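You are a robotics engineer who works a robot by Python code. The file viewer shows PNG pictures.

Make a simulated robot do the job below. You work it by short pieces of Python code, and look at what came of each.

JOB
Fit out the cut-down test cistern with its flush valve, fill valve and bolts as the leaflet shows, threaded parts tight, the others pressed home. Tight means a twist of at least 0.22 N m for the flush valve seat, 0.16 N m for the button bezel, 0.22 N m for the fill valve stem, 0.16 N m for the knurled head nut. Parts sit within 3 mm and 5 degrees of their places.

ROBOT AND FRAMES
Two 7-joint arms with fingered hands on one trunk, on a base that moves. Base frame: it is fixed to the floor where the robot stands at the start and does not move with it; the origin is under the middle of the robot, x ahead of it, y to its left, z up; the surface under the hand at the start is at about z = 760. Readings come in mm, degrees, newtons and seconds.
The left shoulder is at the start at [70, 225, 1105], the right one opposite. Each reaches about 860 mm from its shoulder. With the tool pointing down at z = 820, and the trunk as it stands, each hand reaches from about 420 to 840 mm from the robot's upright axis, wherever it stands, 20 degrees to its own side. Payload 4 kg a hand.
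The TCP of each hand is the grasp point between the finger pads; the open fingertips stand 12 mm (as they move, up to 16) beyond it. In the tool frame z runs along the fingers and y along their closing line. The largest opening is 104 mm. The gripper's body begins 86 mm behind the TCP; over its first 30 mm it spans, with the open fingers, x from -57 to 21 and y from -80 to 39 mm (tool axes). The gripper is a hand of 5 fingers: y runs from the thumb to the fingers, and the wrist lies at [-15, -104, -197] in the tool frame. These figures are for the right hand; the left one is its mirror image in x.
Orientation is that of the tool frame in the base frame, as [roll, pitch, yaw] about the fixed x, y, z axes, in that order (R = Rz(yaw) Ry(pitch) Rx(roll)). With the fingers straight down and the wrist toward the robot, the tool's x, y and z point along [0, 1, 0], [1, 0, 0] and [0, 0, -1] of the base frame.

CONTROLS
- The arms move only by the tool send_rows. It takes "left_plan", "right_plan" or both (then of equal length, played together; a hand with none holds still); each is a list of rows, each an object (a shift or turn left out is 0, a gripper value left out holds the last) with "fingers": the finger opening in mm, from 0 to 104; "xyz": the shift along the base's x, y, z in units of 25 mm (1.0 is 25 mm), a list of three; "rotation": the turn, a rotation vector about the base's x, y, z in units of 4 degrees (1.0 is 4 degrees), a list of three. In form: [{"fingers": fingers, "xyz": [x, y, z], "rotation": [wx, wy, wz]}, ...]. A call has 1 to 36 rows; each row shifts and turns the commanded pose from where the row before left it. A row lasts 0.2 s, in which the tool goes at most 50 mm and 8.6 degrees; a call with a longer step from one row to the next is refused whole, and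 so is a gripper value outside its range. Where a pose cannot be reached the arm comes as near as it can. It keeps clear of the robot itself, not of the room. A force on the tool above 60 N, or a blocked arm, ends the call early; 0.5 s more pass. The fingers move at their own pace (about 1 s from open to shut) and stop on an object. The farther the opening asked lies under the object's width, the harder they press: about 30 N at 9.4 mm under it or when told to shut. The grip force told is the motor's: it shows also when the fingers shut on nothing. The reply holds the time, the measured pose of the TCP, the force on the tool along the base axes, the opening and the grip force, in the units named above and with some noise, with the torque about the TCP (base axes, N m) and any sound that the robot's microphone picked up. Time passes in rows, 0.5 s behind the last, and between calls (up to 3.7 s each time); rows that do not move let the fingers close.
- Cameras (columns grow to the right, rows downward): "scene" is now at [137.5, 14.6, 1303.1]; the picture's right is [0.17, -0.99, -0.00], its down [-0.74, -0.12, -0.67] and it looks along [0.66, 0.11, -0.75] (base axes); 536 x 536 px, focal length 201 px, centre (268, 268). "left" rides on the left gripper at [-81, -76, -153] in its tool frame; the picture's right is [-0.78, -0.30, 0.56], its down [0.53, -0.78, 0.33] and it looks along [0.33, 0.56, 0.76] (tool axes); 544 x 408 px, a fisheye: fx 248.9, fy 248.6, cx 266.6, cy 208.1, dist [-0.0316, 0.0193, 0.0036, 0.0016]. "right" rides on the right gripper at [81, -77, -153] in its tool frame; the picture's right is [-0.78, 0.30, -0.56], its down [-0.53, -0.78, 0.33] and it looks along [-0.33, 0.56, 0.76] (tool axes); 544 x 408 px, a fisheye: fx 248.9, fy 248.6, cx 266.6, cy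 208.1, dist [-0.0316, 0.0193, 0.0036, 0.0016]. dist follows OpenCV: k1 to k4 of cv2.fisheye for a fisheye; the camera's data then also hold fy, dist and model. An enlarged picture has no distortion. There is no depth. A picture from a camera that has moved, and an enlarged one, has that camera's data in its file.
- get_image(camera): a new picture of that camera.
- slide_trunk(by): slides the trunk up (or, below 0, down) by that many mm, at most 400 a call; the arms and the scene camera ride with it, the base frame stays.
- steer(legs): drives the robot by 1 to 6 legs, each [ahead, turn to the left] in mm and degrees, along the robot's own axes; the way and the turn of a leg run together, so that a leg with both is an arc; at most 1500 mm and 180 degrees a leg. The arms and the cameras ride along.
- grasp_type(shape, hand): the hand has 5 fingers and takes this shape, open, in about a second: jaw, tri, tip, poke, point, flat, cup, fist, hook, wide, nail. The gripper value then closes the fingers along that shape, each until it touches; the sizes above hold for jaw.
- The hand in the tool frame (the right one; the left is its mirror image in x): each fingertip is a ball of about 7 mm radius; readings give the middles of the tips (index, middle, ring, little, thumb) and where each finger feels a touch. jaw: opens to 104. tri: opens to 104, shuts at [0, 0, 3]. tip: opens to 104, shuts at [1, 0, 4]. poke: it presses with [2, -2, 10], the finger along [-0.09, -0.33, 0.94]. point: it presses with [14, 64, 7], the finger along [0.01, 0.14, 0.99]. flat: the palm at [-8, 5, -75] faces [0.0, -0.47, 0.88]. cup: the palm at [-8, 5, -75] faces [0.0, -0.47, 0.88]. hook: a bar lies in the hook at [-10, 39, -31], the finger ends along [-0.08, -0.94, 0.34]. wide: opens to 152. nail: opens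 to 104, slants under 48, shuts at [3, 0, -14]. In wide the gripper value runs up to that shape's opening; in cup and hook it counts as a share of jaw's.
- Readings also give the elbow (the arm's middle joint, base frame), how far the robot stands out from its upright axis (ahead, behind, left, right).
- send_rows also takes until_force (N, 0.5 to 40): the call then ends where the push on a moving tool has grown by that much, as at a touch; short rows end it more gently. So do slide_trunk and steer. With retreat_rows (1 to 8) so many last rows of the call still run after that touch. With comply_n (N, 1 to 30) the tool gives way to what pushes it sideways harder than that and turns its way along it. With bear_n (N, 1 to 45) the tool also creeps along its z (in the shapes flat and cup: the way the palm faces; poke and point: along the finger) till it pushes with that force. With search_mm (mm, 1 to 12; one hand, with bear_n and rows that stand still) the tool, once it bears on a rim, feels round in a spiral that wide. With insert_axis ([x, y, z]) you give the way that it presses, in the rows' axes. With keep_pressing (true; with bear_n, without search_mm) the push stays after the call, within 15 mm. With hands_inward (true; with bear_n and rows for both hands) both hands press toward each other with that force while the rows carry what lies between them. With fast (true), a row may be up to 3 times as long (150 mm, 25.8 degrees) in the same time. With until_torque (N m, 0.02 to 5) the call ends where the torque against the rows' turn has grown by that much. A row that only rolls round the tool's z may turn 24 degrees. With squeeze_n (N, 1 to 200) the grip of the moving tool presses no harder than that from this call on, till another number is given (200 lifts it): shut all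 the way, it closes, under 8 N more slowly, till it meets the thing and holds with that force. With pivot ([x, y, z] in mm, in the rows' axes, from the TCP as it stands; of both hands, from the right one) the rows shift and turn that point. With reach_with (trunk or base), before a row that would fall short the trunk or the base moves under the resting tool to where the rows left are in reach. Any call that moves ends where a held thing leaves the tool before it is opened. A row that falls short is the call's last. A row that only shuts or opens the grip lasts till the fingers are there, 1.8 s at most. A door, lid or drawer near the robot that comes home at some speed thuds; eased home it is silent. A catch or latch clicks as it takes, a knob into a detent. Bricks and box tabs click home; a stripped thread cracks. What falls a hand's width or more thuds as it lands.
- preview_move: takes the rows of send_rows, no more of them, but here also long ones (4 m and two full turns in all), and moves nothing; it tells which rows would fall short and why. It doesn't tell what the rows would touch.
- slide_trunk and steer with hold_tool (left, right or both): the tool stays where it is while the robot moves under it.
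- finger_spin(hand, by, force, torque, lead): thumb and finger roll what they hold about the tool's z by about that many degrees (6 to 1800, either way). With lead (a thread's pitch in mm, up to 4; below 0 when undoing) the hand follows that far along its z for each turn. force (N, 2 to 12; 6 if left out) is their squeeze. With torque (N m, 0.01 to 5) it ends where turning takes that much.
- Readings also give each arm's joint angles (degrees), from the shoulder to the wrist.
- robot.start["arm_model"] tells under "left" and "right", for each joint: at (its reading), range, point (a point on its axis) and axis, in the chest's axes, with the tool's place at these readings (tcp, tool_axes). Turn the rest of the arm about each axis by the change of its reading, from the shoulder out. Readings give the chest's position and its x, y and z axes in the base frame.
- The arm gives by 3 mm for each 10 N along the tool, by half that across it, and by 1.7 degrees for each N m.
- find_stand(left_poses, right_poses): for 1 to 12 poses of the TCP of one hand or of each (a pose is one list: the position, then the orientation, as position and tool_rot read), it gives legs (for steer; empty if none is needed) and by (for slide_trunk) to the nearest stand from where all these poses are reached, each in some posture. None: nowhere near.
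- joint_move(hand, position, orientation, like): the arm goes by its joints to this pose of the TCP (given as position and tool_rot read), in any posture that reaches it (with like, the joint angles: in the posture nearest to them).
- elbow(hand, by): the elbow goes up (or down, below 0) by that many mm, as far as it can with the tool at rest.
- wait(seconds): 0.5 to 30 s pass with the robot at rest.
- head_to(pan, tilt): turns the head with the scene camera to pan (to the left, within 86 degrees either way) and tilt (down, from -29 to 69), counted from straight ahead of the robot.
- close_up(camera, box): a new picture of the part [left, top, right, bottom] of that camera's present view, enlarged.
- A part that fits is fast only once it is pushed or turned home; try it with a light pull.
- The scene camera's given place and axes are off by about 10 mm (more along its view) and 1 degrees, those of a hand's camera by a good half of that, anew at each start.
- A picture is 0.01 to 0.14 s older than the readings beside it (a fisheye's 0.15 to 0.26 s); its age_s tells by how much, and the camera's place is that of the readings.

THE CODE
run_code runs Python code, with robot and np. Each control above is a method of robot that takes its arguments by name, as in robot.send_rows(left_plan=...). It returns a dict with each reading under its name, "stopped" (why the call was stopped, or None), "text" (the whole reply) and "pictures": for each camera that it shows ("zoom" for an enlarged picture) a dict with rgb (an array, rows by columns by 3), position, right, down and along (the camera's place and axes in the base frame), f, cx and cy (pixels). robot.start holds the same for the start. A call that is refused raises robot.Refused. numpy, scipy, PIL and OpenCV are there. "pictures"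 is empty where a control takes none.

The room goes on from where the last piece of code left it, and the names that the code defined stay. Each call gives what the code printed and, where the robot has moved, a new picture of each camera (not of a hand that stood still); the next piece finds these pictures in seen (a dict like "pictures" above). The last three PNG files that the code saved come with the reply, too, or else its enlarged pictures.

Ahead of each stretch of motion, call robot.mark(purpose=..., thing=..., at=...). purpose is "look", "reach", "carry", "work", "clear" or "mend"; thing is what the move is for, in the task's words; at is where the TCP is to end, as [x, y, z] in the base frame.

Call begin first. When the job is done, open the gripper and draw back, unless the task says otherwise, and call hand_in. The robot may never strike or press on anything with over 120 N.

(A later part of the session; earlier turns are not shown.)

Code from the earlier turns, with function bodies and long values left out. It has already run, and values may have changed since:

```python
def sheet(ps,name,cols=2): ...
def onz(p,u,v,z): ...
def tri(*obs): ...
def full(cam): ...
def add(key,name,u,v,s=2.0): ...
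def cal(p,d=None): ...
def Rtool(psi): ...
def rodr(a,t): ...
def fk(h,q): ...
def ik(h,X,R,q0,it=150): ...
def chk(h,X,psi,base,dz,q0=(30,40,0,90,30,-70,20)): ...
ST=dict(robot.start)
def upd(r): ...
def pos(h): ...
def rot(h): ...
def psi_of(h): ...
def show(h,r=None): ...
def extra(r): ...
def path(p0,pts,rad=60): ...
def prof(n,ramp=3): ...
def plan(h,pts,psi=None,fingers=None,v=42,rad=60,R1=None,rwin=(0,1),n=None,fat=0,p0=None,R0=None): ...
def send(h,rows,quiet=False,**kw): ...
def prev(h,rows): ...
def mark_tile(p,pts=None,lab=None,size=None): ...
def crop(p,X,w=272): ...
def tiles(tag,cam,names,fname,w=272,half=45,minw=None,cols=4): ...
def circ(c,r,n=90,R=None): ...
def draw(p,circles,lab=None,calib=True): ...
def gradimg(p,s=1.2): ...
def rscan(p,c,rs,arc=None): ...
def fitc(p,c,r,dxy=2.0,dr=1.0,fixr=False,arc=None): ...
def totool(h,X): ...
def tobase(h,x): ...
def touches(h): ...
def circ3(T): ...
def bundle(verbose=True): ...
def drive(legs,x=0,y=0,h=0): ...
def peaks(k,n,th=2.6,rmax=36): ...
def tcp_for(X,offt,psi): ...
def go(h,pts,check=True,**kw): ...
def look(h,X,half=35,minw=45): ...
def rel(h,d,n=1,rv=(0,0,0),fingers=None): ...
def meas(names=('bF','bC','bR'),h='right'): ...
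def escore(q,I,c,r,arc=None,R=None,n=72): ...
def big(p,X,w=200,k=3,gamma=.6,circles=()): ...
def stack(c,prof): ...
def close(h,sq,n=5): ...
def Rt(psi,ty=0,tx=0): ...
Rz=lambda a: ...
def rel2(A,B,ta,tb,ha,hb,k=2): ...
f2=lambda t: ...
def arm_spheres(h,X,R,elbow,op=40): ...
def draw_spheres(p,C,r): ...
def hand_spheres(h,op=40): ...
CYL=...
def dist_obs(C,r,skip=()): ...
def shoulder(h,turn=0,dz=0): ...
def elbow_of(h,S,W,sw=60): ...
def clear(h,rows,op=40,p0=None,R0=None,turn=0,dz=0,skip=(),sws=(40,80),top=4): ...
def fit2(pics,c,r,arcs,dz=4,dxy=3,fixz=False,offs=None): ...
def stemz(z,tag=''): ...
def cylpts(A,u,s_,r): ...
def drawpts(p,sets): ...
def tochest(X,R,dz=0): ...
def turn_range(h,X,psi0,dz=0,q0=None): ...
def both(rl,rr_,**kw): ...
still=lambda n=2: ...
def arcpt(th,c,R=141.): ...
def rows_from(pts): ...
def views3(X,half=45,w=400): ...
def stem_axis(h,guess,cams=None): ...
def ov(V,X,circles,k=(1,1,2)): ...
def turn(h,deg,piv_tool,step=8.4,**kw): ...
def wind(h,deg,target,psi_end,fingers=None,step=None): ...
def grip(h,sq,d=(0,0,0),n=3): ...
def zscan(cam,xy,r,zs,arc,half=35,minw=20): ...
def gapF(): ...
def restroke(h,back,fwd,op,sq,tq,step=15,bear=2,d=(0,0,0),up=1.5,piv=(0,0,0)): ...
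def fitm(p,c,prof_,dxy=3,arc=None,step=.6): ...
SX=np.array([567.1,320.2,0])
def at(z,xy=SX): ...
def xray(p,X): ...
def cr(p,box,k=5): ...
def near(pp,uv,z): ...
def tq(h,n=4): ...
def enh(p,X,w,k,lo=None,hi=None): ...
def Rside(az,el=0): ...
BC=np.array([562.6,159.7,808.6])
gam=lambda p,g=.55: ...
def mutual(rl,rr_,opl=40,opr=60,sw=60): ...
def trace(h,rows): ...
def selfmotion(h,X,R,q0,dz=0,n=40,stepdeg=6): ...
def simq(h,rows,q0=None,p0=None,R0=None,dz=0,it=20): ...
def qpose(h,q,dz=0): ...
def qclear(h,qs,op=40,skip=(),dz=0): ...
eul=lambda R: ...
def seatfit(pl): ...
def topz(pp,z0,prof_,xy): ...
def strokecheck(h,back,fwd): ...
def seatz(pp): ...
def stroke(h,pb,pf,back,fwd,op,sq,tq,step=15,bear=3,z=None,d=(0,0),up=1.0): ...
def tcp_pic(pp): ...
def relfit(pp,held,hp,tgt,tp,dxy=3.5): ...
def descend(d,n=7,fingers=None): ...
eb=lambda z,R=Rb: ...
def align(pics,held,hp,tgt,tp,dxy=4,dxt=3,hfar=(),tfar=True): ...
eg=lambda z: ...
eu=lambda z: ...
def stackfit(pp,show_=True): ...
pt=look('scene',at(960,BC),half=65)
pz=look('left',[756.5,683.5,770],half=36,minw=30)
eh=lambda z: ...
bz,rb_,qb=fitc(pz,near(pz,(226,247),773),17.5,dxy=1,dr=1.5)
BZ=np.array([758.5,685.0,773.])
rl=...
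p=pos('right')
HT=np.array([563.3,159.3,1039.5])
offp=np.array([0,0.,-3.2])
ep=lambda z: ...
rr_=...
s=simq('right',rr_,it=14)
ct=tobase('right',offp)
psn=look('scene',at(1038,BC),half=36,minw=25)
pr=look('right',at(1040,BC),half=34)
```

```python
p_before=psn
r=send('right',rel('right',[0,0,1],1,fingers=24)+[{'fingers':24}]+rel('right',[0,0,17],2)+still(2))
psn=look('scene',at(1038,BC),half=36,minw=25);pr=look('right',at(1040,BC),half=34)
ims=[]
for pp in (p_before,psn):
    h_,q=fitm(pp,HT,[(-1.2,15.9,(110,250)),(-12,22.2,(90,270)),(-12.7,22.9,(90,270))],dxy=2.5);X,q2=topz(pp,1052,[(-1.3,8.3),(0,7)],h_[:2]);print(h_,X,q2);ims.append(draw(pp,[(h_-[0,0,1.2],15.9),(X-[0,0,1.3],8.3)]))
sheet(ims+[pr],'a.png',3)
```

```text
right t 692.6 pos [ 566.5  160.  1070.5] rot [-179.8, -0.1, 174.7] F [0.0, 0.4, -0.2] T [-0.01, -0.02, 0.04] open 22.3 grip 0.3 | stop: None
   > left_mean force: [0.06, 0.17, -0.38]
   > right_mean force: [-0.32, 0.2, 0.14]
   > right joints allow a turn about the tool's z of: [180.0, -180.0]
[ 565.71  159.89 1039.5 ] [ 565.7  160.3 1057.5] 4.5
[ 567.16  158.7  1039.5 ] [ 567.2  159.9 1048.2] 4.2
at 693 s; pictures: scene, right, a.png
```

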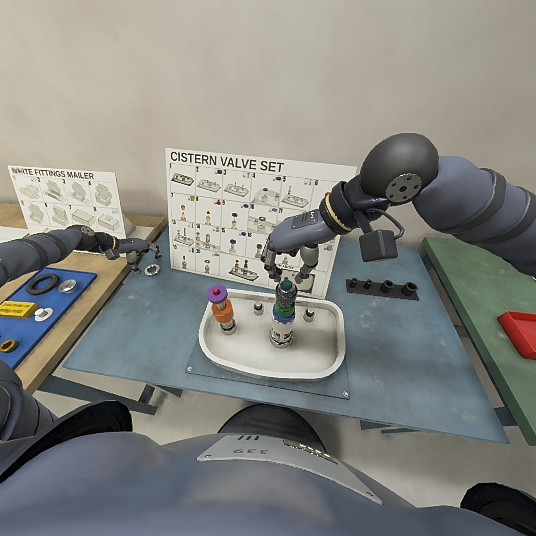

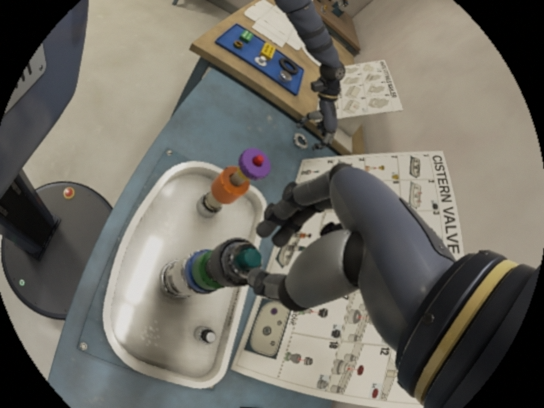

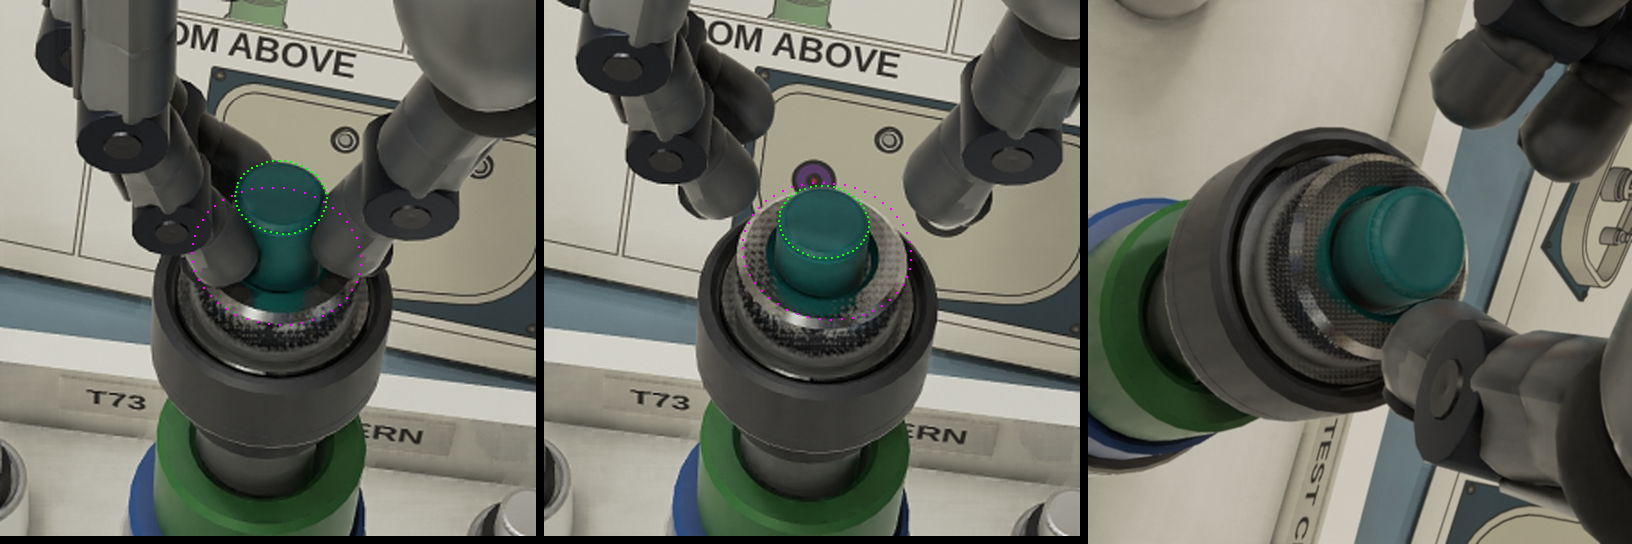

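```python
pl=look('left',BZ,half=40)
b1,r1_,q1=fitc(pl,[759.2,688,773],18.3,dxy=4,dr=1);b2,r2_,q2=fitc(pl,b1,27,dxy=1.5,dr=1.5);print(b1,r1_,q1,b2,r2_,q2,tcp_pic(pl),pos('left'))
def RsideR(az):
    z=np.array([np.cos(np.radians(az)),np.sin(np.radians(az)),0]);x=np.array([0,0,1.]);return np.stack([x,np.cross(z,x),z],1)
CYL['pin2']=(564,159.5,8.5,1050);p=pos('right');NC=np.array([563.8,159.4,1001.5])
for az in (100,115,130):
    R1=RsideR(az);XR=NC-4*R1[:,2]
    rr_=plan('right',[p+[8,-45,12],XR-110*R1[:,2]+[0,0,35],XR-95*R1[:,2]+[0,0,2],XR-38*R1[:,2]],R1=R1,rwin=(.1,.8),rad=40,fingers=56)+still(2)
    s=simq('right',rr_,it=14);print(az,len(rr_),s[-1][0].round(),s[-1][2].round(),max(t[1] for t in s).round(1),qclear('right',[t[0] for t in s],op=56),robot.preview_move(right_plan=rr_)['text'][:100])
sheet([draw(pl,[(b1,r1_),(b2,r2_)])],'a.png',1)
```

```text
[760.33 685.64 773.  ] 17.085490531352114 5.975906855743675 [761.84 686.24 773.  ] 26.636409730566772 7.477649365683495 [760.43 685.58 803.33] [759.9 686.4 803.5]
100 26 [ 20.  60. -52. 131. 154.  -4. -14.] [ 332. -354. 1004.] 0.0 [('pin2', (16, 2, 23)), ('cup', (22, 25, 22)), ('housing', (23, 2, 23)), ('green', (28, 23, 26))] every row is in reach
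right fingertips at the last pose, as now bent (base frame): [[589.0, 124.0, 1
115 25 [ 31.  55. -55. 119. 147. -25.  -2.] [ 372. -340. 1003.] 0.0 [('pin2', (16, 2, 23)), ('cup', (22, 24, 22)), ('housing', (24, 2, 23)), ('green', (28, 22, 26))] every row is in reach
right fingertips at the last pose, as now bent (base frame): [[597.0, 132.0, 1
130 24 [ 39.  48. -58. 106. 147. -45.   0.] [ 418. -311.  995.] 0.0 [('pin2', (16, 2, 23)), ('cup', (22, 21, 22)), ('housing', (24, 2, 23)), ('green', (28, 21, 26))] every row is in reach
right fingertips at the last pose, as now bent (base frame): [[603.0, 141.0, 1
at 693 s; pictures: scene, a.png
```

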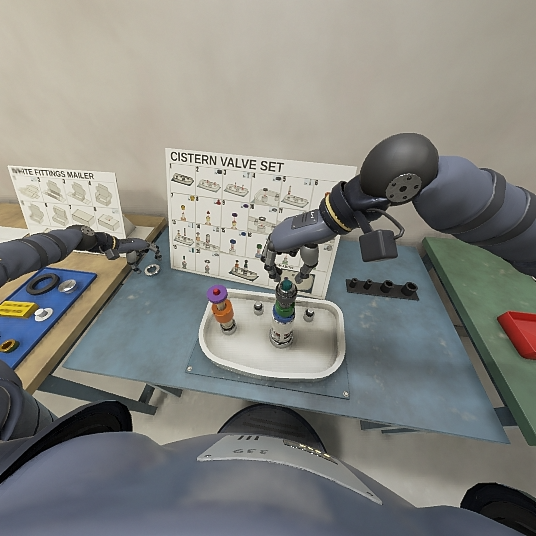

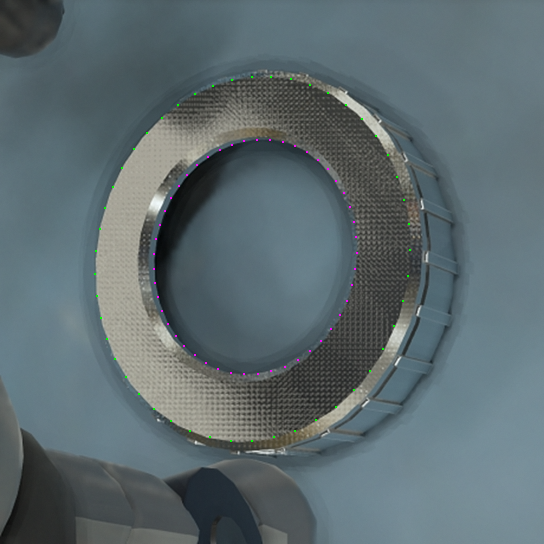

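```python
R1=RsideR(115);XR=NC-4*R1[:,2]
robot.mark(purpose='reach',thing='button bezel',at=[761.5,685.5,772.5])
r=upd(robot.grasp_type(shape='tip',hand='right'));p=pos('right')
rr_=plan('right',[p+[8,-45,12],XR-110*R1[:,2]+[0,0,35],XR-95*R1[:,2]+[0,0,2],XR-38*R1[:,2]],R1=R1,rwin=(.1,.8),rad=40,fingers=58)+still(2)
d=tcp_for([761.0,686.0,772.6],[0,0,0],-25)-(tcp_pic(pl)+pos('left'))/2;print(d)
rl=still(len(rr_)-16)+descend(d,7,68)+[{'fingers':0}]*9
r=both(rl,rr_,squeeze_n=14)
pl=look('left',BZ,half=40);pr=look('right',NC+[0,0,5],half=48)
sheet([pl,draw(pr,stack(NC,[(1027.8,22.9),(1008.8,22.9),(994.1,17),(975,22.2),(1039.5,15.9)]))],'a.png',2)
```

```text
[  0.89   0.08 -30.74]
left t 698.7 pos [761.3 685.7 771.2] rot [-179.9, 0.1, 64.9] F [0.0, 0.4, -0.5] T [0.02, 0.0, 0.0] open 46.1 grip 13.7 | stop: None
right t 698.7 pos [ 582.5  119.4 1001.5] rot [149.2, -89.9, 145.7] F [0.1, 0.4, 0.2] T [0.0, 0.0, -0.02] open 58.2 grip 0.1 | stop: None
   > left_mean force: [0.0, 0.05, 0.46]
   > left_touch: [[-9.6, 24.2, 4.4], [8.9, 23.9, 3.6], -, -, [1.0, -28.6, 2.7]]
   > right_mean force: [-0.12, 0.25, 0.47]
   > left joints allow a turn about the tool's z of: [30.0, -10.0]
   > right joints allow a turn about the tool's z of: [180.0, -180.0]
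at 699 s; pictures: scene, right, left, a.png
```

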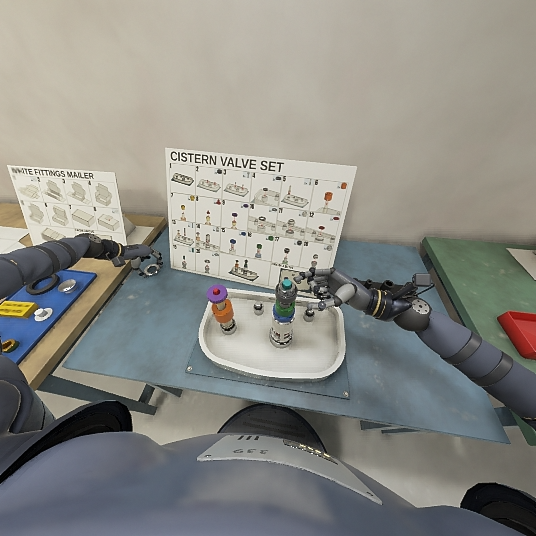

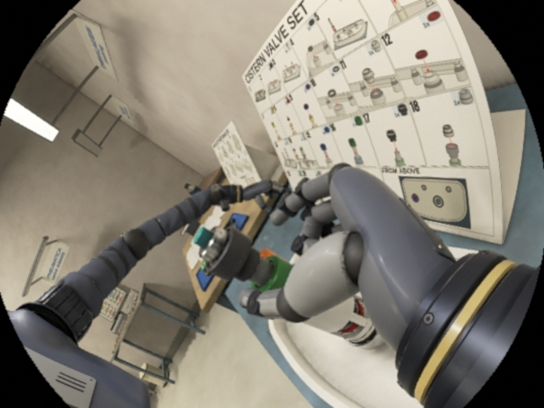

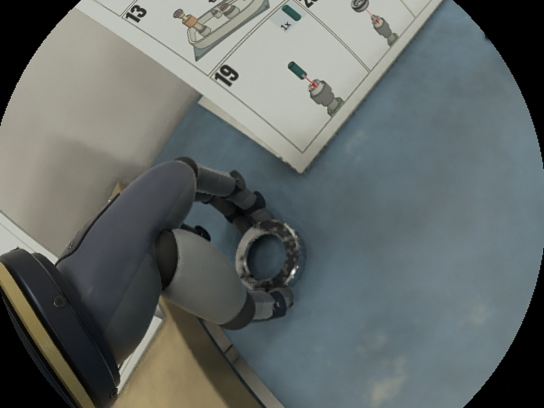

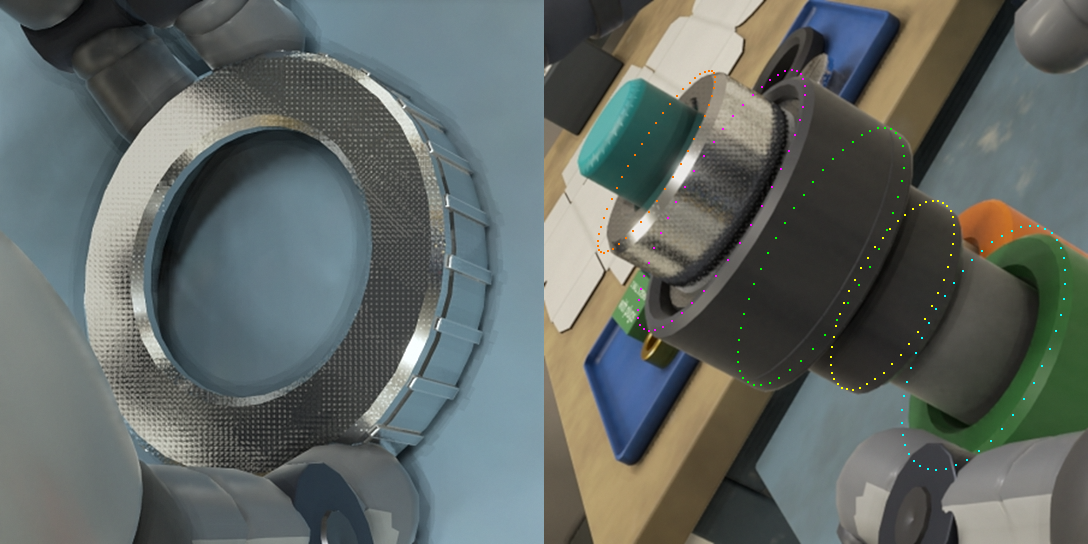

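```python
psn=look('scene',at(1025,BC),half=36,minw=25)
cs_,q=fitm(psn,np.array([564,159.4,1027.8]),[(0,22.2,(70,290)),(-.7,22.9,(70,290)),(0,20,(90,270)),(-19.5,22.9,(110,250))],dxy=3)
best=None
for z in np.arange(1023,1030.1,.5):
    c,q_=fitm(pr,np.array([564,cs_[1],z]),[(0,22.2,(170,370)),(-.7,22.9,(170,370)),(0,20,(190,350)),(-19.8,22.9,(200,340)),(-33,16.8,(200,340))],dxy=1.3)
    if abs(c[1]-cs_[1])<1.0 and (best is None or q_>best[1]): best=(c,q_)
print(cs_,q,best,tri(xray(psn,cs_),xray(pr,best[0])),tcp_pic(pr),pos('right'));c=best[0]
bz,rb_,qb=fitc(pl,near(pl,(262,263),771.5),17,dxy=1.5,dr=.5);bo,ro_,qo=fitc(pl,bz+[0,0,1.3],26.8,dxy=1.5,dr=.5);print(bz,rb_,bo,ro_,rot('left').T@(bo-tcp_pic(pl)))
sheet([draw(psn,[(cs_,22.2),(cs_,20),(cs_-[0,0,19.5],22.9)]),draw(pr,[(c,22.2),(c,20),(c-[0,0,19.8],22.9),(c-[0,0,33],16.8)]),draw(pl,[(bz,rb_),(bo,ro_)])],'a.png',3)
```

```text
[ 563.62  159.68 1027.8 ] 4.5457333098962645 (array([ 563.62,  158.98, 1027.  ]), np.float64(3.215246365962823)) (array([ 563.82,  159.62, 1027.01]), [0.3, 0.3]) [ 581.44  120.22 1001.94] [ 582.5  119.4 1001.5]
[761.62 687.15 771.5 ] 17.234334626165708 [762.46 687.47 772.8 ] 26.870540032241177 [1.92 0.13 0.02]
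at 699 s; pictures: a.png
```

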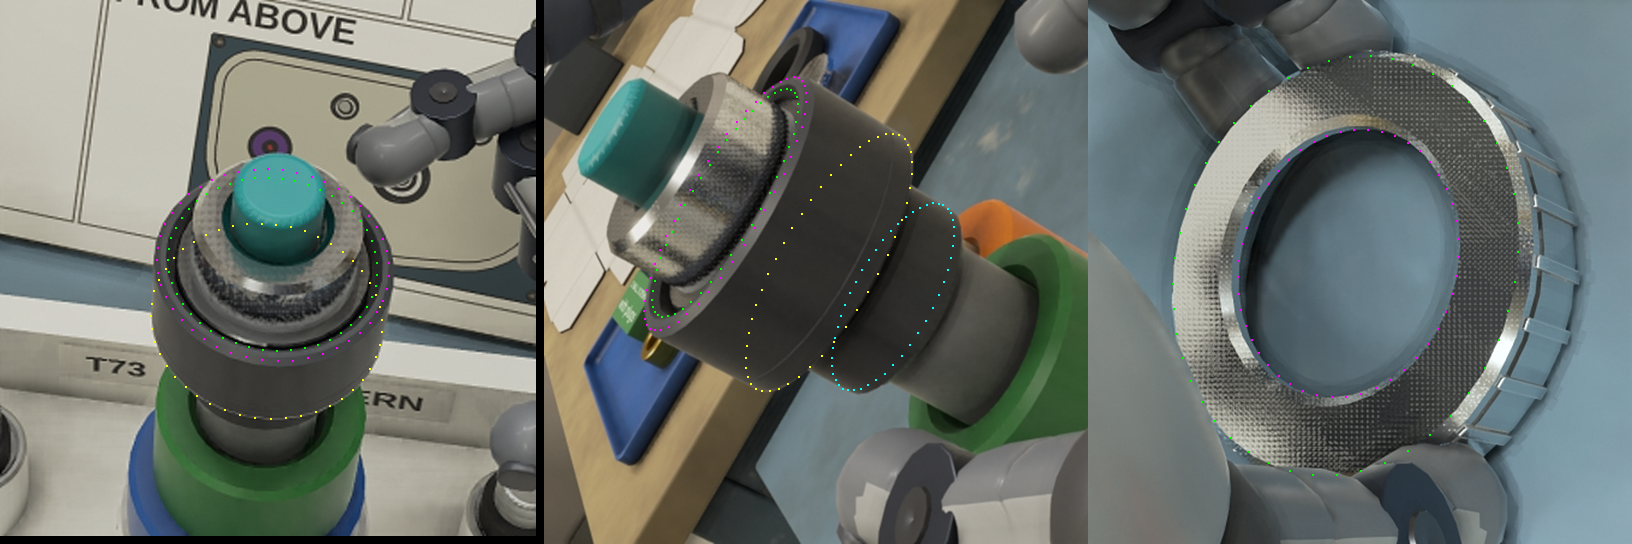

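```python
XR=np.array([563.7,159.4,999.4])-4*R1[:,2];d=XR-(tcp_pic(pr)+pos('right'))/2;print(d)
u=prof(7);rr_=[{'xyz':[float(x) for x in (np.array([d[0],d[1],0])*(u[i+1]-u[i])+np.array([0,0,d[2]])*(min(1,3*u[i+1])-min(1,3*u[i])))/25]} for i in range(7)]+[{'fingers':0}]*8
offz=np.array([0.3,-1.8,0.]);CT=np.array([563.7,159.5,1027.5]);p=pos('left');pe=-55
ez=lambda z:tcp_for([CT[0],CT[1],z],offz,pe)
rl=plan('left',[p+[-8,-8,105],[690,470,1050],[608,220,1098],ez(1092)+[4,8,0],ez(1068)],psi=pe,rad=55,v=40,rwin=(.2,.9))+still(2)
s=simq('left',rl,it=14);print(len(rl),s[-1][0].round(),s[-1][2].round(),max(t[1] for t in s).round(1),qclear('left',[t[0] for t in s],op=48),robot.preview_move(left_plan=rl)['text'][:100]);mutual(rl,rr_,opl=48,opr=56,sw=90)
r2=rel('left',[0,0,-32],3)+rel('left',[0,0,0],14,rv=(0,0,-190))+rel('left',[0,0,0],13,rv=(0,0,270));s2=simq('left',r2,q0=s[-1][0],p0=s[-1][3],R0=s[-1][4],it=14)
for t in s2[2::2]: print(round(float(np.degrees(np.arctan2(t[4][1,1],t[4][0,1])))),t[0].round(),round(t[1],1),t[2].round())
```

```text
[-16.58  35.97  -2.32]
23 [113.  39. -92. 133.  85. -59.  47.] [ 521.  562. 1275.] 0.0 [('pin2', (19, 22, 22)), ('housing', (21, 22, 22)), ('cup', (30, 22, 22)), ('leaflet', (45, 0, 23))] every row is in reach
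left fingertips at the last pose, as now bent (base frame): [[574.0, 130.0, 10
hand to hand (47, 22, [26, 24])
-55 [110.  39. -95. 135.  78. -58.  50.] 0.0 [ 528.  561. 1259.]
-82 [105.  41. -93. 127. 100. -52.   6.] 0.0 [ 527.  572. 1236.]
-109 [ 98.  37. -87. 117. 118. -62. -33.] 0.0 [ 545.  554. 1210.]
-136 [ 94.  29. -84. 106. 128. -77. -60.] 0.0 [ 568.  516. 1194.]
-164 [ 93.  21. -83.  98. 131. -94. -82.] 0.0 [ 586.  469. 1189.]
169 [  93.   13.  -83.   92.  130. -108. -101.] 0.0 [ 596.  424. 1189.]
142 [  99.    7.  -89.   92.  128. -115. -125.] 2.8 [ 596.  390. 1220.]
115 [ 108.    3.  -97.   96.  125. -115. -151.] 1.1 [ 585.  365. 1269.]
157 [ 108.    9. -100.   91.  139. -103. -121.] 0.0 [ 584.  403. 1267.]
-162 [ 110.   20. -104.   98.  145.  -81.  -93.] 0.0 [ 570.  468. 1274.]
-120 [ 118.   31. -112.  112.  143.  -53.  -60.] 0.0 [ 532.  527. 1301.]
-79 [ 142.   27. -133.  128.  133.  -19.  -14.] 0.0 [ 467.  511. 1397.]
-37 [ 170.   -6. -147.  137.  153.    7.   24.] 18.3 [ 342.  327. 1488.]
4 [ 170.  -23. -138.  134.  154.  -12.   77.] 157.7 [ 334.  233. 1461.]
at 699 s; pictures: scene
```

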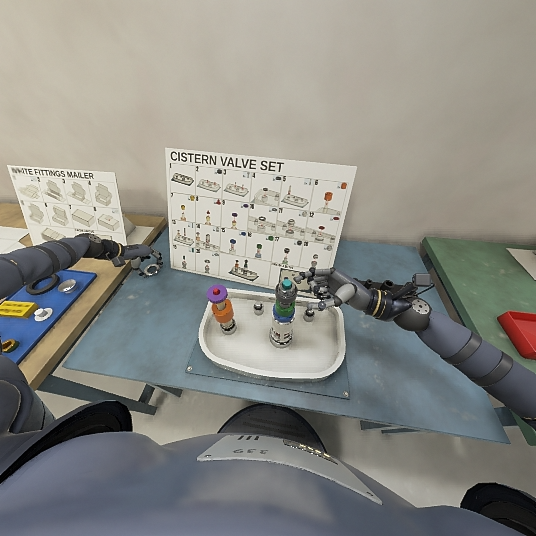

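```python
robot.mark(purpose='carry',thing='button bezel',at=[563.7,159.5,1036.])
r=both(rl,still(3)+rr_,squeeze_n=16)
ct=tobase('left',offz)
psn=look('scene',ct-[0,0,25],half=45,minw=25);pl=look('left',ct-[0,0,18],half=45);pr=look('right',at(1035,BC),half=52)
sheet([gam(psn,.8),gam(pl,.8),gam(pr,.8)],'a.png',3)
```

```text
left t 703.6 pos [ 565.4  156.7 1069.7] rot [179.8, 0.1, 35.2] F [0.2, 0.0, 0.1] T [0.01, 0.02, -0.01] open 44.0 grip 15.9 | stop: None
right t 703.6 pos [566.2 156.3 998.9] rot [-154.7, -89.9, 89.5] F [0.7, -1.1, 0.2] T [0.0, 0.01, 0.04] open 28.1 grip 15.6 | stop: None
   > left_mean force: [0.49, -0.05, -0.06]
   > left_touch: [[-6.9, 23.8, 4.6], [9.1, 24.5, 4.1], -, -, [0.6, -27.2, 3.3]]
   > right_mean force: [-0.22, -0.24, -0.12]
   > right_touch: [[1.1, 15.2, 3.2], -, -, -, [0.9, -17.5, 3.6]]
   > left joints allow a turn about the tool's z of: [210.0, -160.0]
   > right joints allow a turn about the tool's z of: [180.0, -190.0]
   > heard: pop
at 704 s; pictures: scene, right, left, a.png
```

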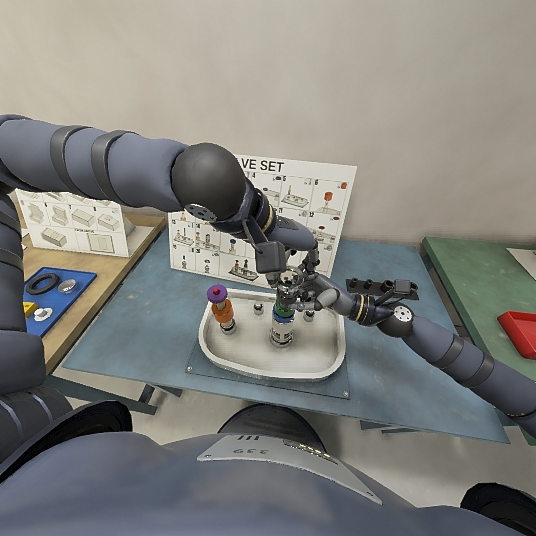

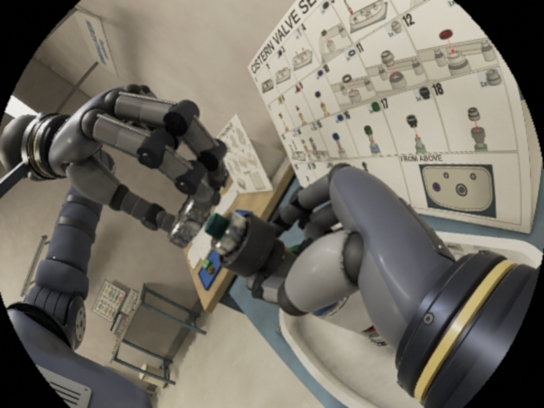

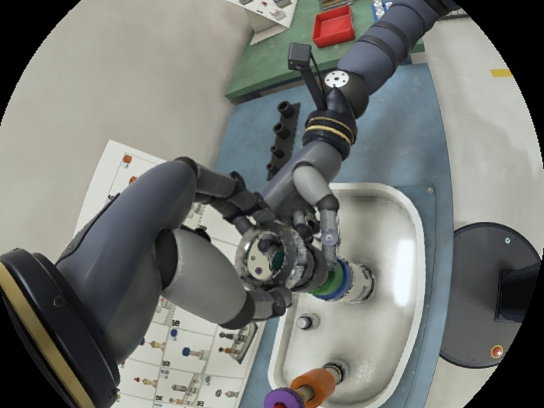

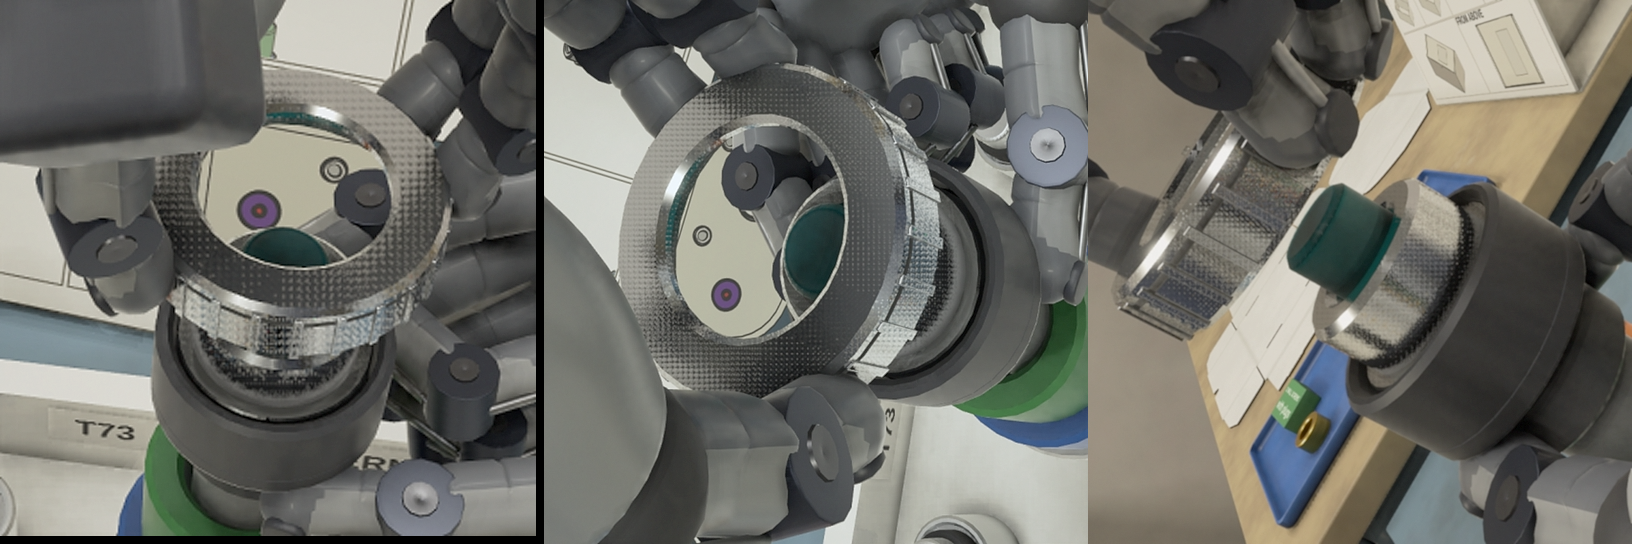

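```python
p1=look('scene',at(850,BC),half=55,minw=25);p2=look('left',at(850,BC),half=55,minw=25);p3=look('right',at(1000,BC),half=45);p4=look('scene',at(985,BC),half=55,minw=25)
try: p5=look('right',at(835,BC),half=45)
except Exception as ex: p5=p3;print(ex)
p6=look('scene',at(950,SX),half=70,minw=25)
sheet([p1,p2,p5,gam(p3,.6),gam(p4,.7),p6],'a.png',3)
```

```text
at 704 s; pictures: a.png
```

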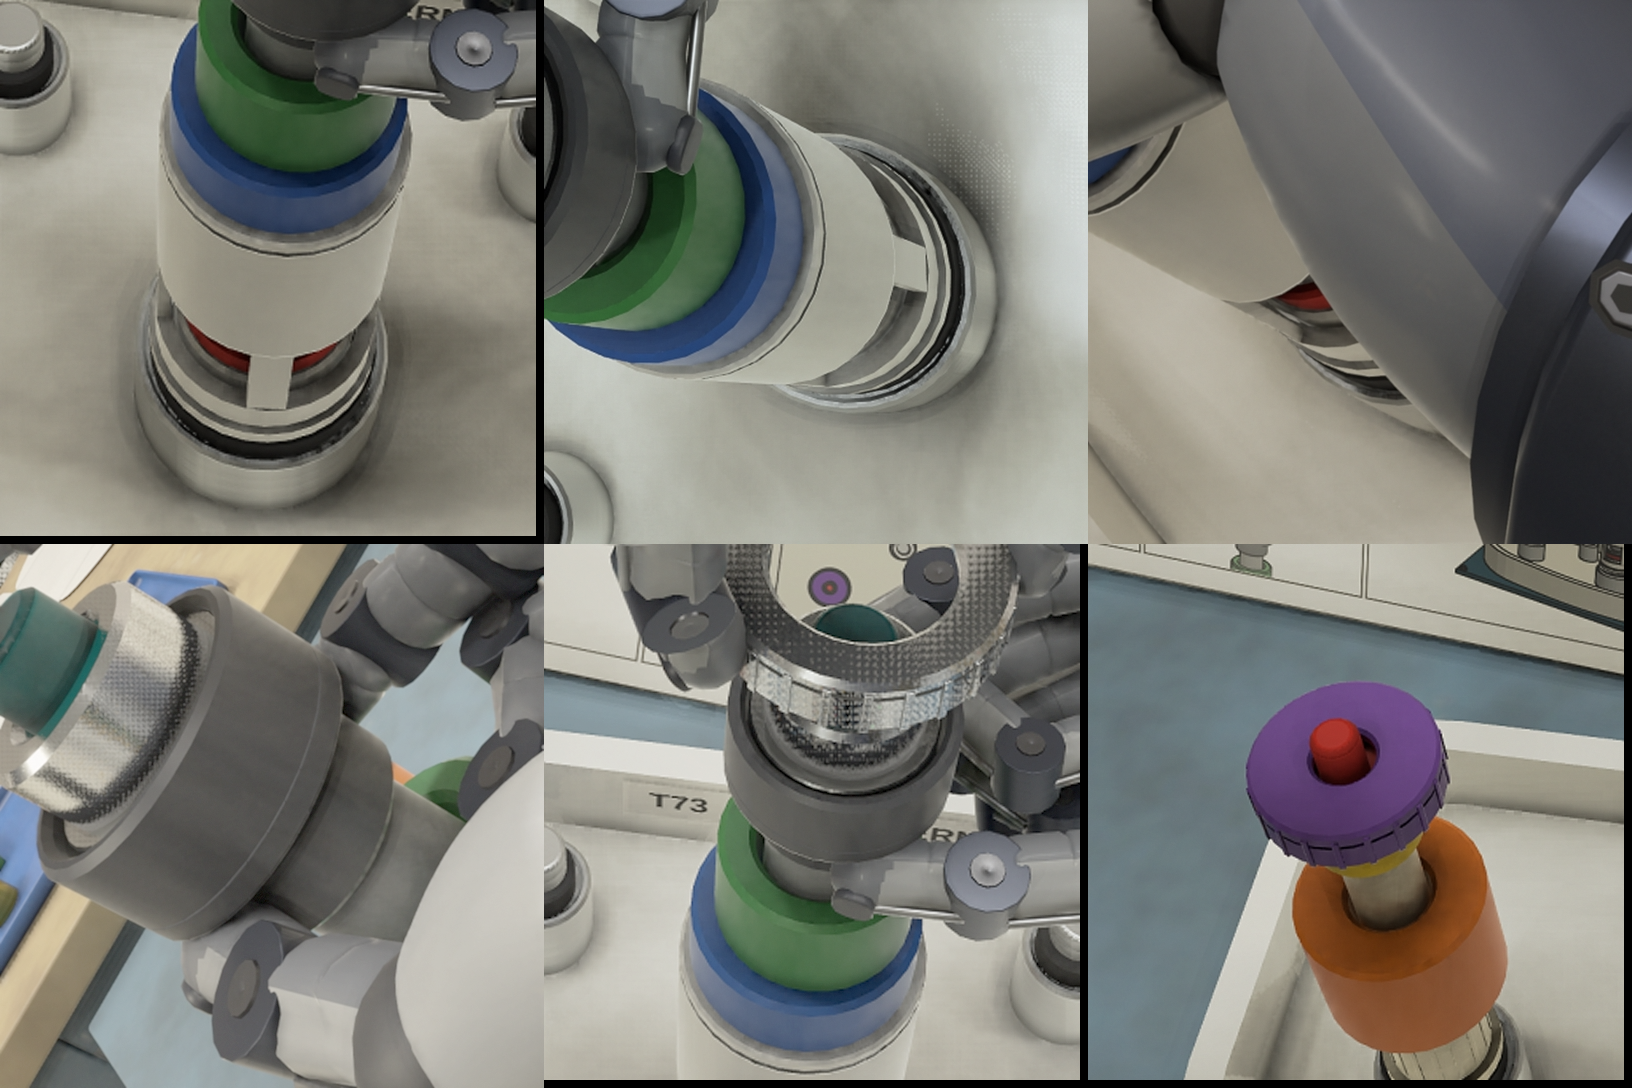

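```python
pt2=look('scene',at(960,BC),half=65)
im0=stackfit(pt);im1=stackfit(pt2)
for pp in (pt,pt2):
    b,_=fitm(pp,BC,[(0,33,(100,260)),(0,31.5,(100,260)),(10.4,30,(100,260))],dxy=2)
    f,_=fitm(pp,at(823,BC),[(1,29,(100,260)),(9,29,(100,260)),(9,24.5,(100,260))],dxy=2)
    k,_=fitm(pp,at(868,BC),[(0,29,(100,260))],dxy=4)
    print('boss',b.round(2),'foot',(f-b).round(2),'skirt',(k-b).round(2))
sheet([big(pt,at(850,BC),w=180,k=4,gamma=1),big(pt2,at(850,BC),w=180,k=4,gamma=1)],'b.png',2)
H,T=align([psn,pl],ct,[(0,26.8),(0,18.4),(-1.3,17.1)],CT,[(0,22.2,110,250),(-.7,22.9,100,260),(0,20,120,240),(-19.5,22.9,120,240)],dxy=3.5,dxt=2.5)
```

```text
boss [563.3 159.8 808.6] cage [563.3 159.7 925.4] blue [564.8 160.4 944.2] green [565.9 158.7 971.5]
boss [562.8 160.1 808.6] cage [562.8 159.9 925.9] blue [564.7 160.3 944.7] green [565.8 158.9 972. ]
boss [563.28 159.8  808.6 ] foot [-3.7  -0.48 14.4 ] skirt [ 0.36 -0.06 59.4 ]
boss [562.82 160.03 808.6 ] foot [-3.48 -0.19 14.4 ] skirt [ 0.8  -0.04 59.4 ]
scene held [ 565.5  156.9 1069.7] 5.3 target [ 563.   158.1 1027.5] 3.7 move [ -2.5   1.3 -42.2]
left held [ 566.   157.1 1069.7] 5.2 target [ 564.2  159.2 1027.5] 3.8 move [ -1.8   2.  -42.2]
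tri held (array([ 569.41,  156.74, 1064.93]), [0.1, 0.1]) target (array([ 570.44,  158.28, 1016.58]), [0.3, 0.3])
at 704 s; pictures: b.png, a.png
```

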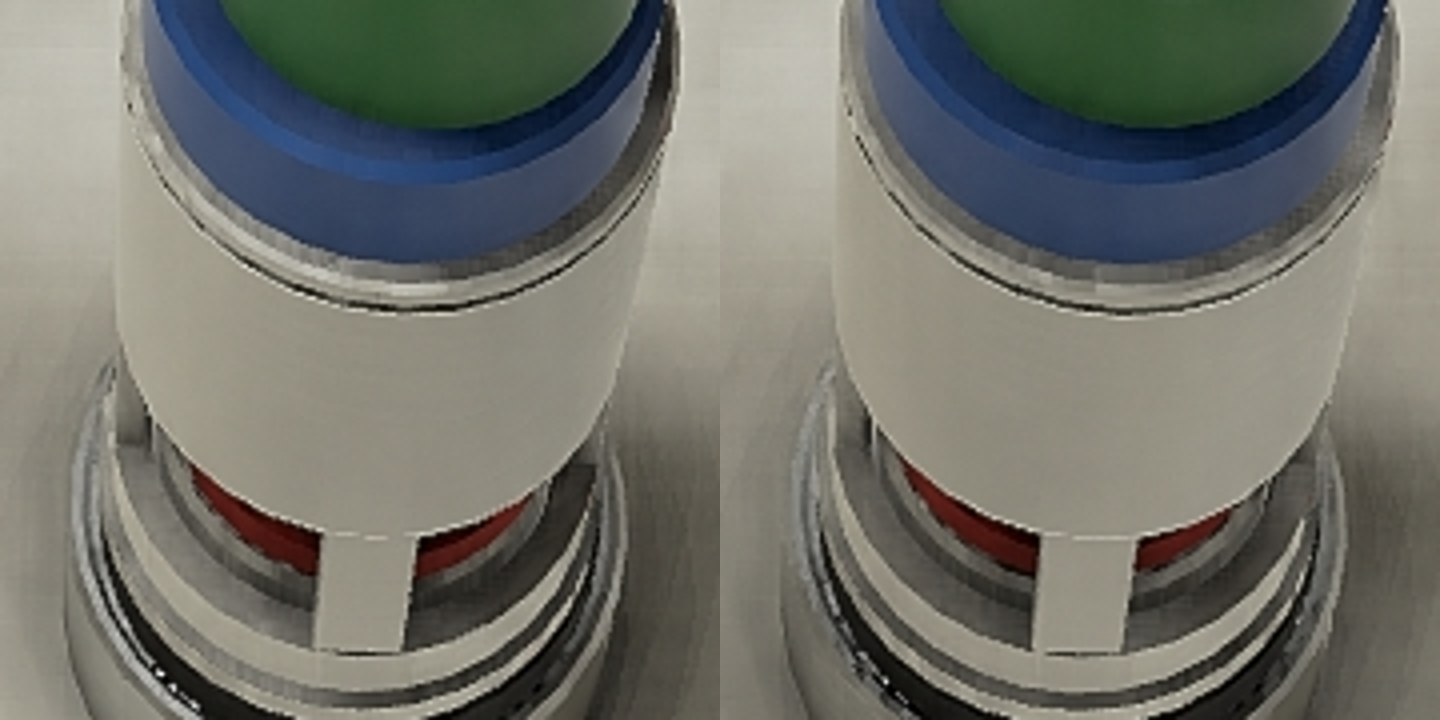

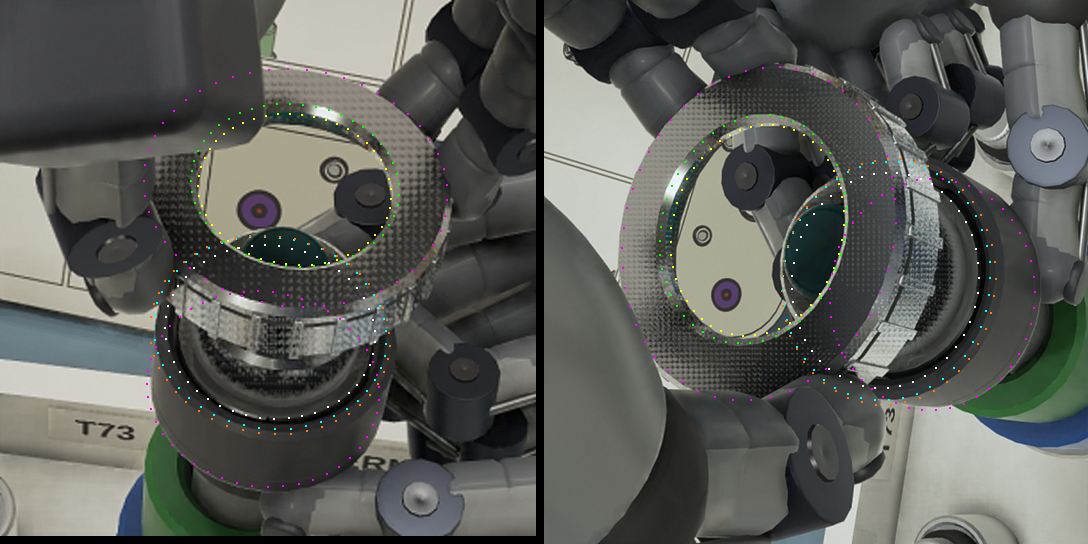

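```python
r=send('left',descend(np.array([-2.0,1.6,-23.]),5)+still(2))
ct=tobase('left',offz)
psn=look('scene',ct-[0,0,10],half=40,minw=25);pl=look('left',ct-[0,0,8],half=42);pr=look('right',at(1035,BC),half=45)
H,T=align([psn,pl],ct,[(0,26.8),(0,18.4),(-1.3,17.1)],np.array([563.3,158.3,1039.3]),[(0,14.6,-100,100),(-1.2,15.9,-80,80),(0,10.3,60,300),(9.3,8.3)],dxy=3,dxt=2.5)
sheet([gam(pr,.8)],'b.png',1)
```

```text
left t 705.1 pos [ 562.7  160.1 1045.7] rot [179.8, 0.1, 35.2] F [-0.1, 0.9, 0.0] T [-0.01, -0.02, -0.01] open 44.0 grip 15.8 | stop: None
   > left_mean force: [0.35, 0.38, -0.26]
   > left_touch: [[-7.0, 23.6, 3.9], [8.7, 25.5, 3.2], -, -, [0.4, -28.2, 3.0]]
   > right_mean force: [-0.14, 0.02, 0.11]
   > right_touch: [[1.2, 15.1, 3.2], -, -, -, [0.9, -17.9, 3.7]]
   > left joints allow a turn about the tool's z of: [210.0, -160.0]
scene held [ 562.9  160.1 1045.7] 3.9 target [ 563.7  157.  1039.3] 4.5 move [ 0.7 -3.1 -6.4]
left held [ 565.7  159.4 1045.7] 4.0 target [ 566.7  157.3 1039.3] 4.8 move [ 1.  -2.1 -6.4]
tri held (array([ 559.6 ,  160.11, 1052.05]), [1.1, 1.1]) target (array([ 569.4 ,  156.82, 1033.42]), [1.2, 1.2])
at 705 s; pictures: scene, left, a.png, b.png
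```

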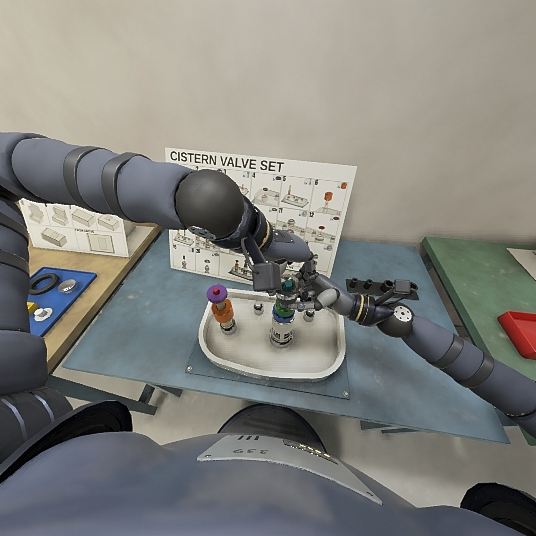

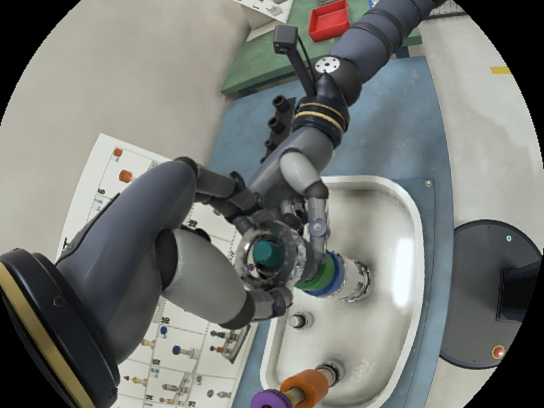

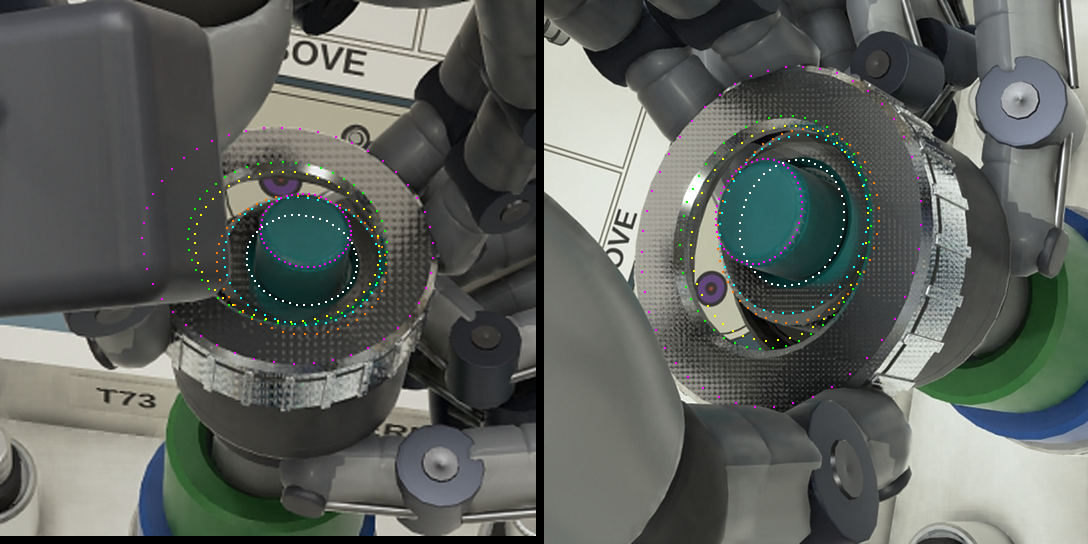

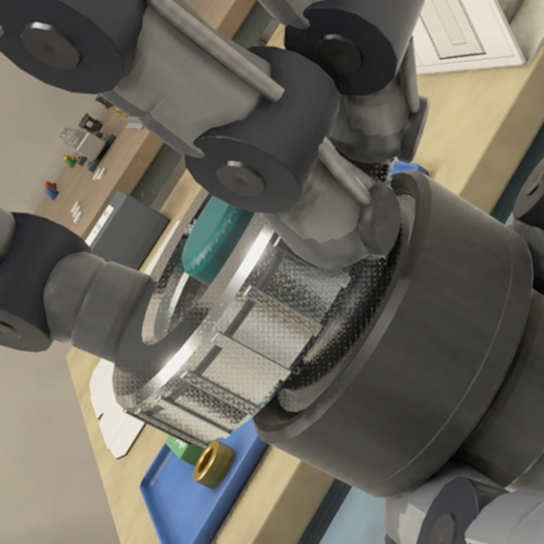

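```python
print(pos('left'),psi_of('left') if True else '', pos('right'))
```

```text
[ 562.7  160.1 1045.7] -54.79965093290906 [566.3 156.2 999. ]
at 705 s; pictures: none, as the robot has not moved
```

```python
X=at(1035,(563,158.5))
ims=[]
for c in ('scene','left','right'):
    pp=look(c,X,half=55)
    ims.append(big(pp,X,w=500,k=1,gamma=.9))
sheet(ims,'a.png',3)
print(pos('left'),ST['left_touch'],pos('right'),ST['right_touch'])
print(offz)
```

```text
[ 562.7  160.1 1045.7] [[-7.0, 23.6, 3.9], [8.7, 25.5, 3.2], None, None, [0.4, -28.2, 3.0]] [566.3 156.2 999. ] [[1.2, 15.1, 3.2], None, None, None, [0.9, -17.9, 3.7]]
[ 0.3 -1.8  0. ]
at 705 s; pictures: a.png
```

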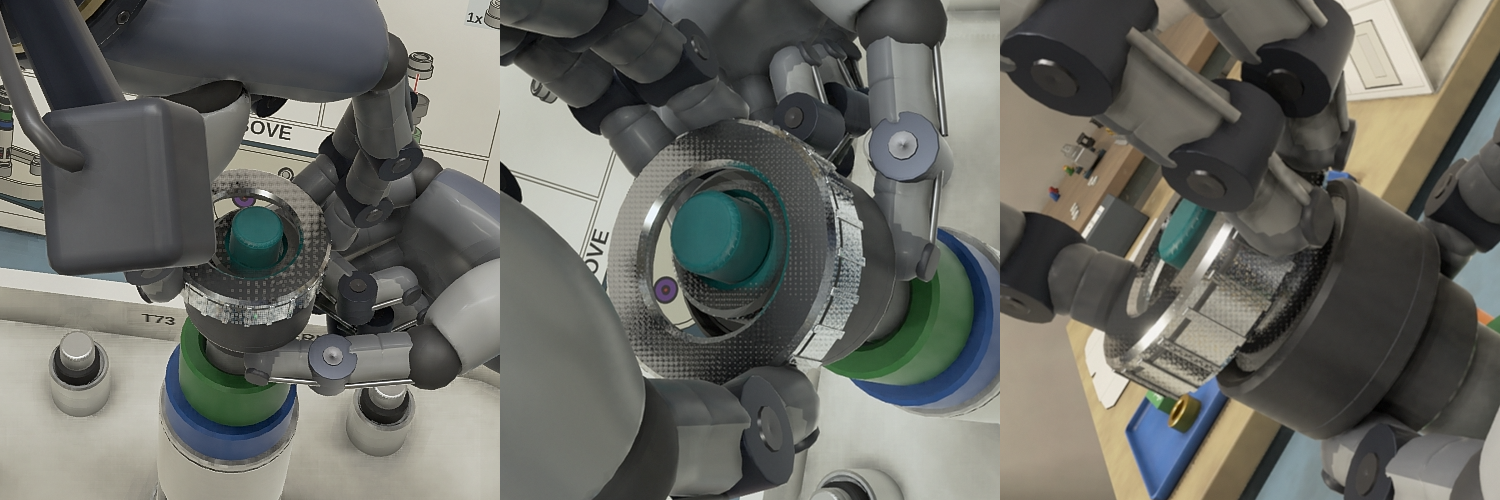

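```python
robot.mark(purpose='carry',thing='button bezel',at=[563.5,157.7,1034])
rows=rel('left',[0.8,-2.4,-0.5],1)+rel('left',[0,0,-13],7)
r=send('left',rows,until_force=3)
print(touches('left'),ST['right_contact_force'])
X=at(1035,(563,158.5))
ims=[]
for c in ('scene','left','right'):
    pp=look(c,X,half=45)
    ims.append(big(pp,X,w=600,k=1,gamma=.9))
sheet(ims,'a.png',3)
```

```text
left t 707.5 pos [ 564.3  158.9 1034.1] rot [179.8, 0.0, 35.2] F [0.2, -0.5, 1.0] T [0.04, -0.01, -0.02] open 43.7 grip 15.8 | stop: stopped in row 8 (left hand): the force on the tool changed by as much as was asked; the commanded pose now lies on the row's line, as far along as the tool got
   > left_touch: [[-7.8, 23.6, 2.9], [9.0, 24.5, 3.3], -, -, [-0.5, -28.9, 2.4]]
   > right_touch: [[1.7, 15.0, 3.9], -, -, -, [2.3, -16.8, 4.0]]
   > left joints allow a turn about the tool's z of: [210.0, -150.0]
   > stopped in row 8 (left hand): the force on the tool changed by as much as was asked; the commanded pose now lies on the row's line, as far along as the tool got
[[-7.8, 23.6, 2.9], [9.0, 24.5, 3.3], [-0.5, -28.9, 2.4]] [1.2, 0.6, -0.5]
at 708 s; pictures: scene, left, a.png
```

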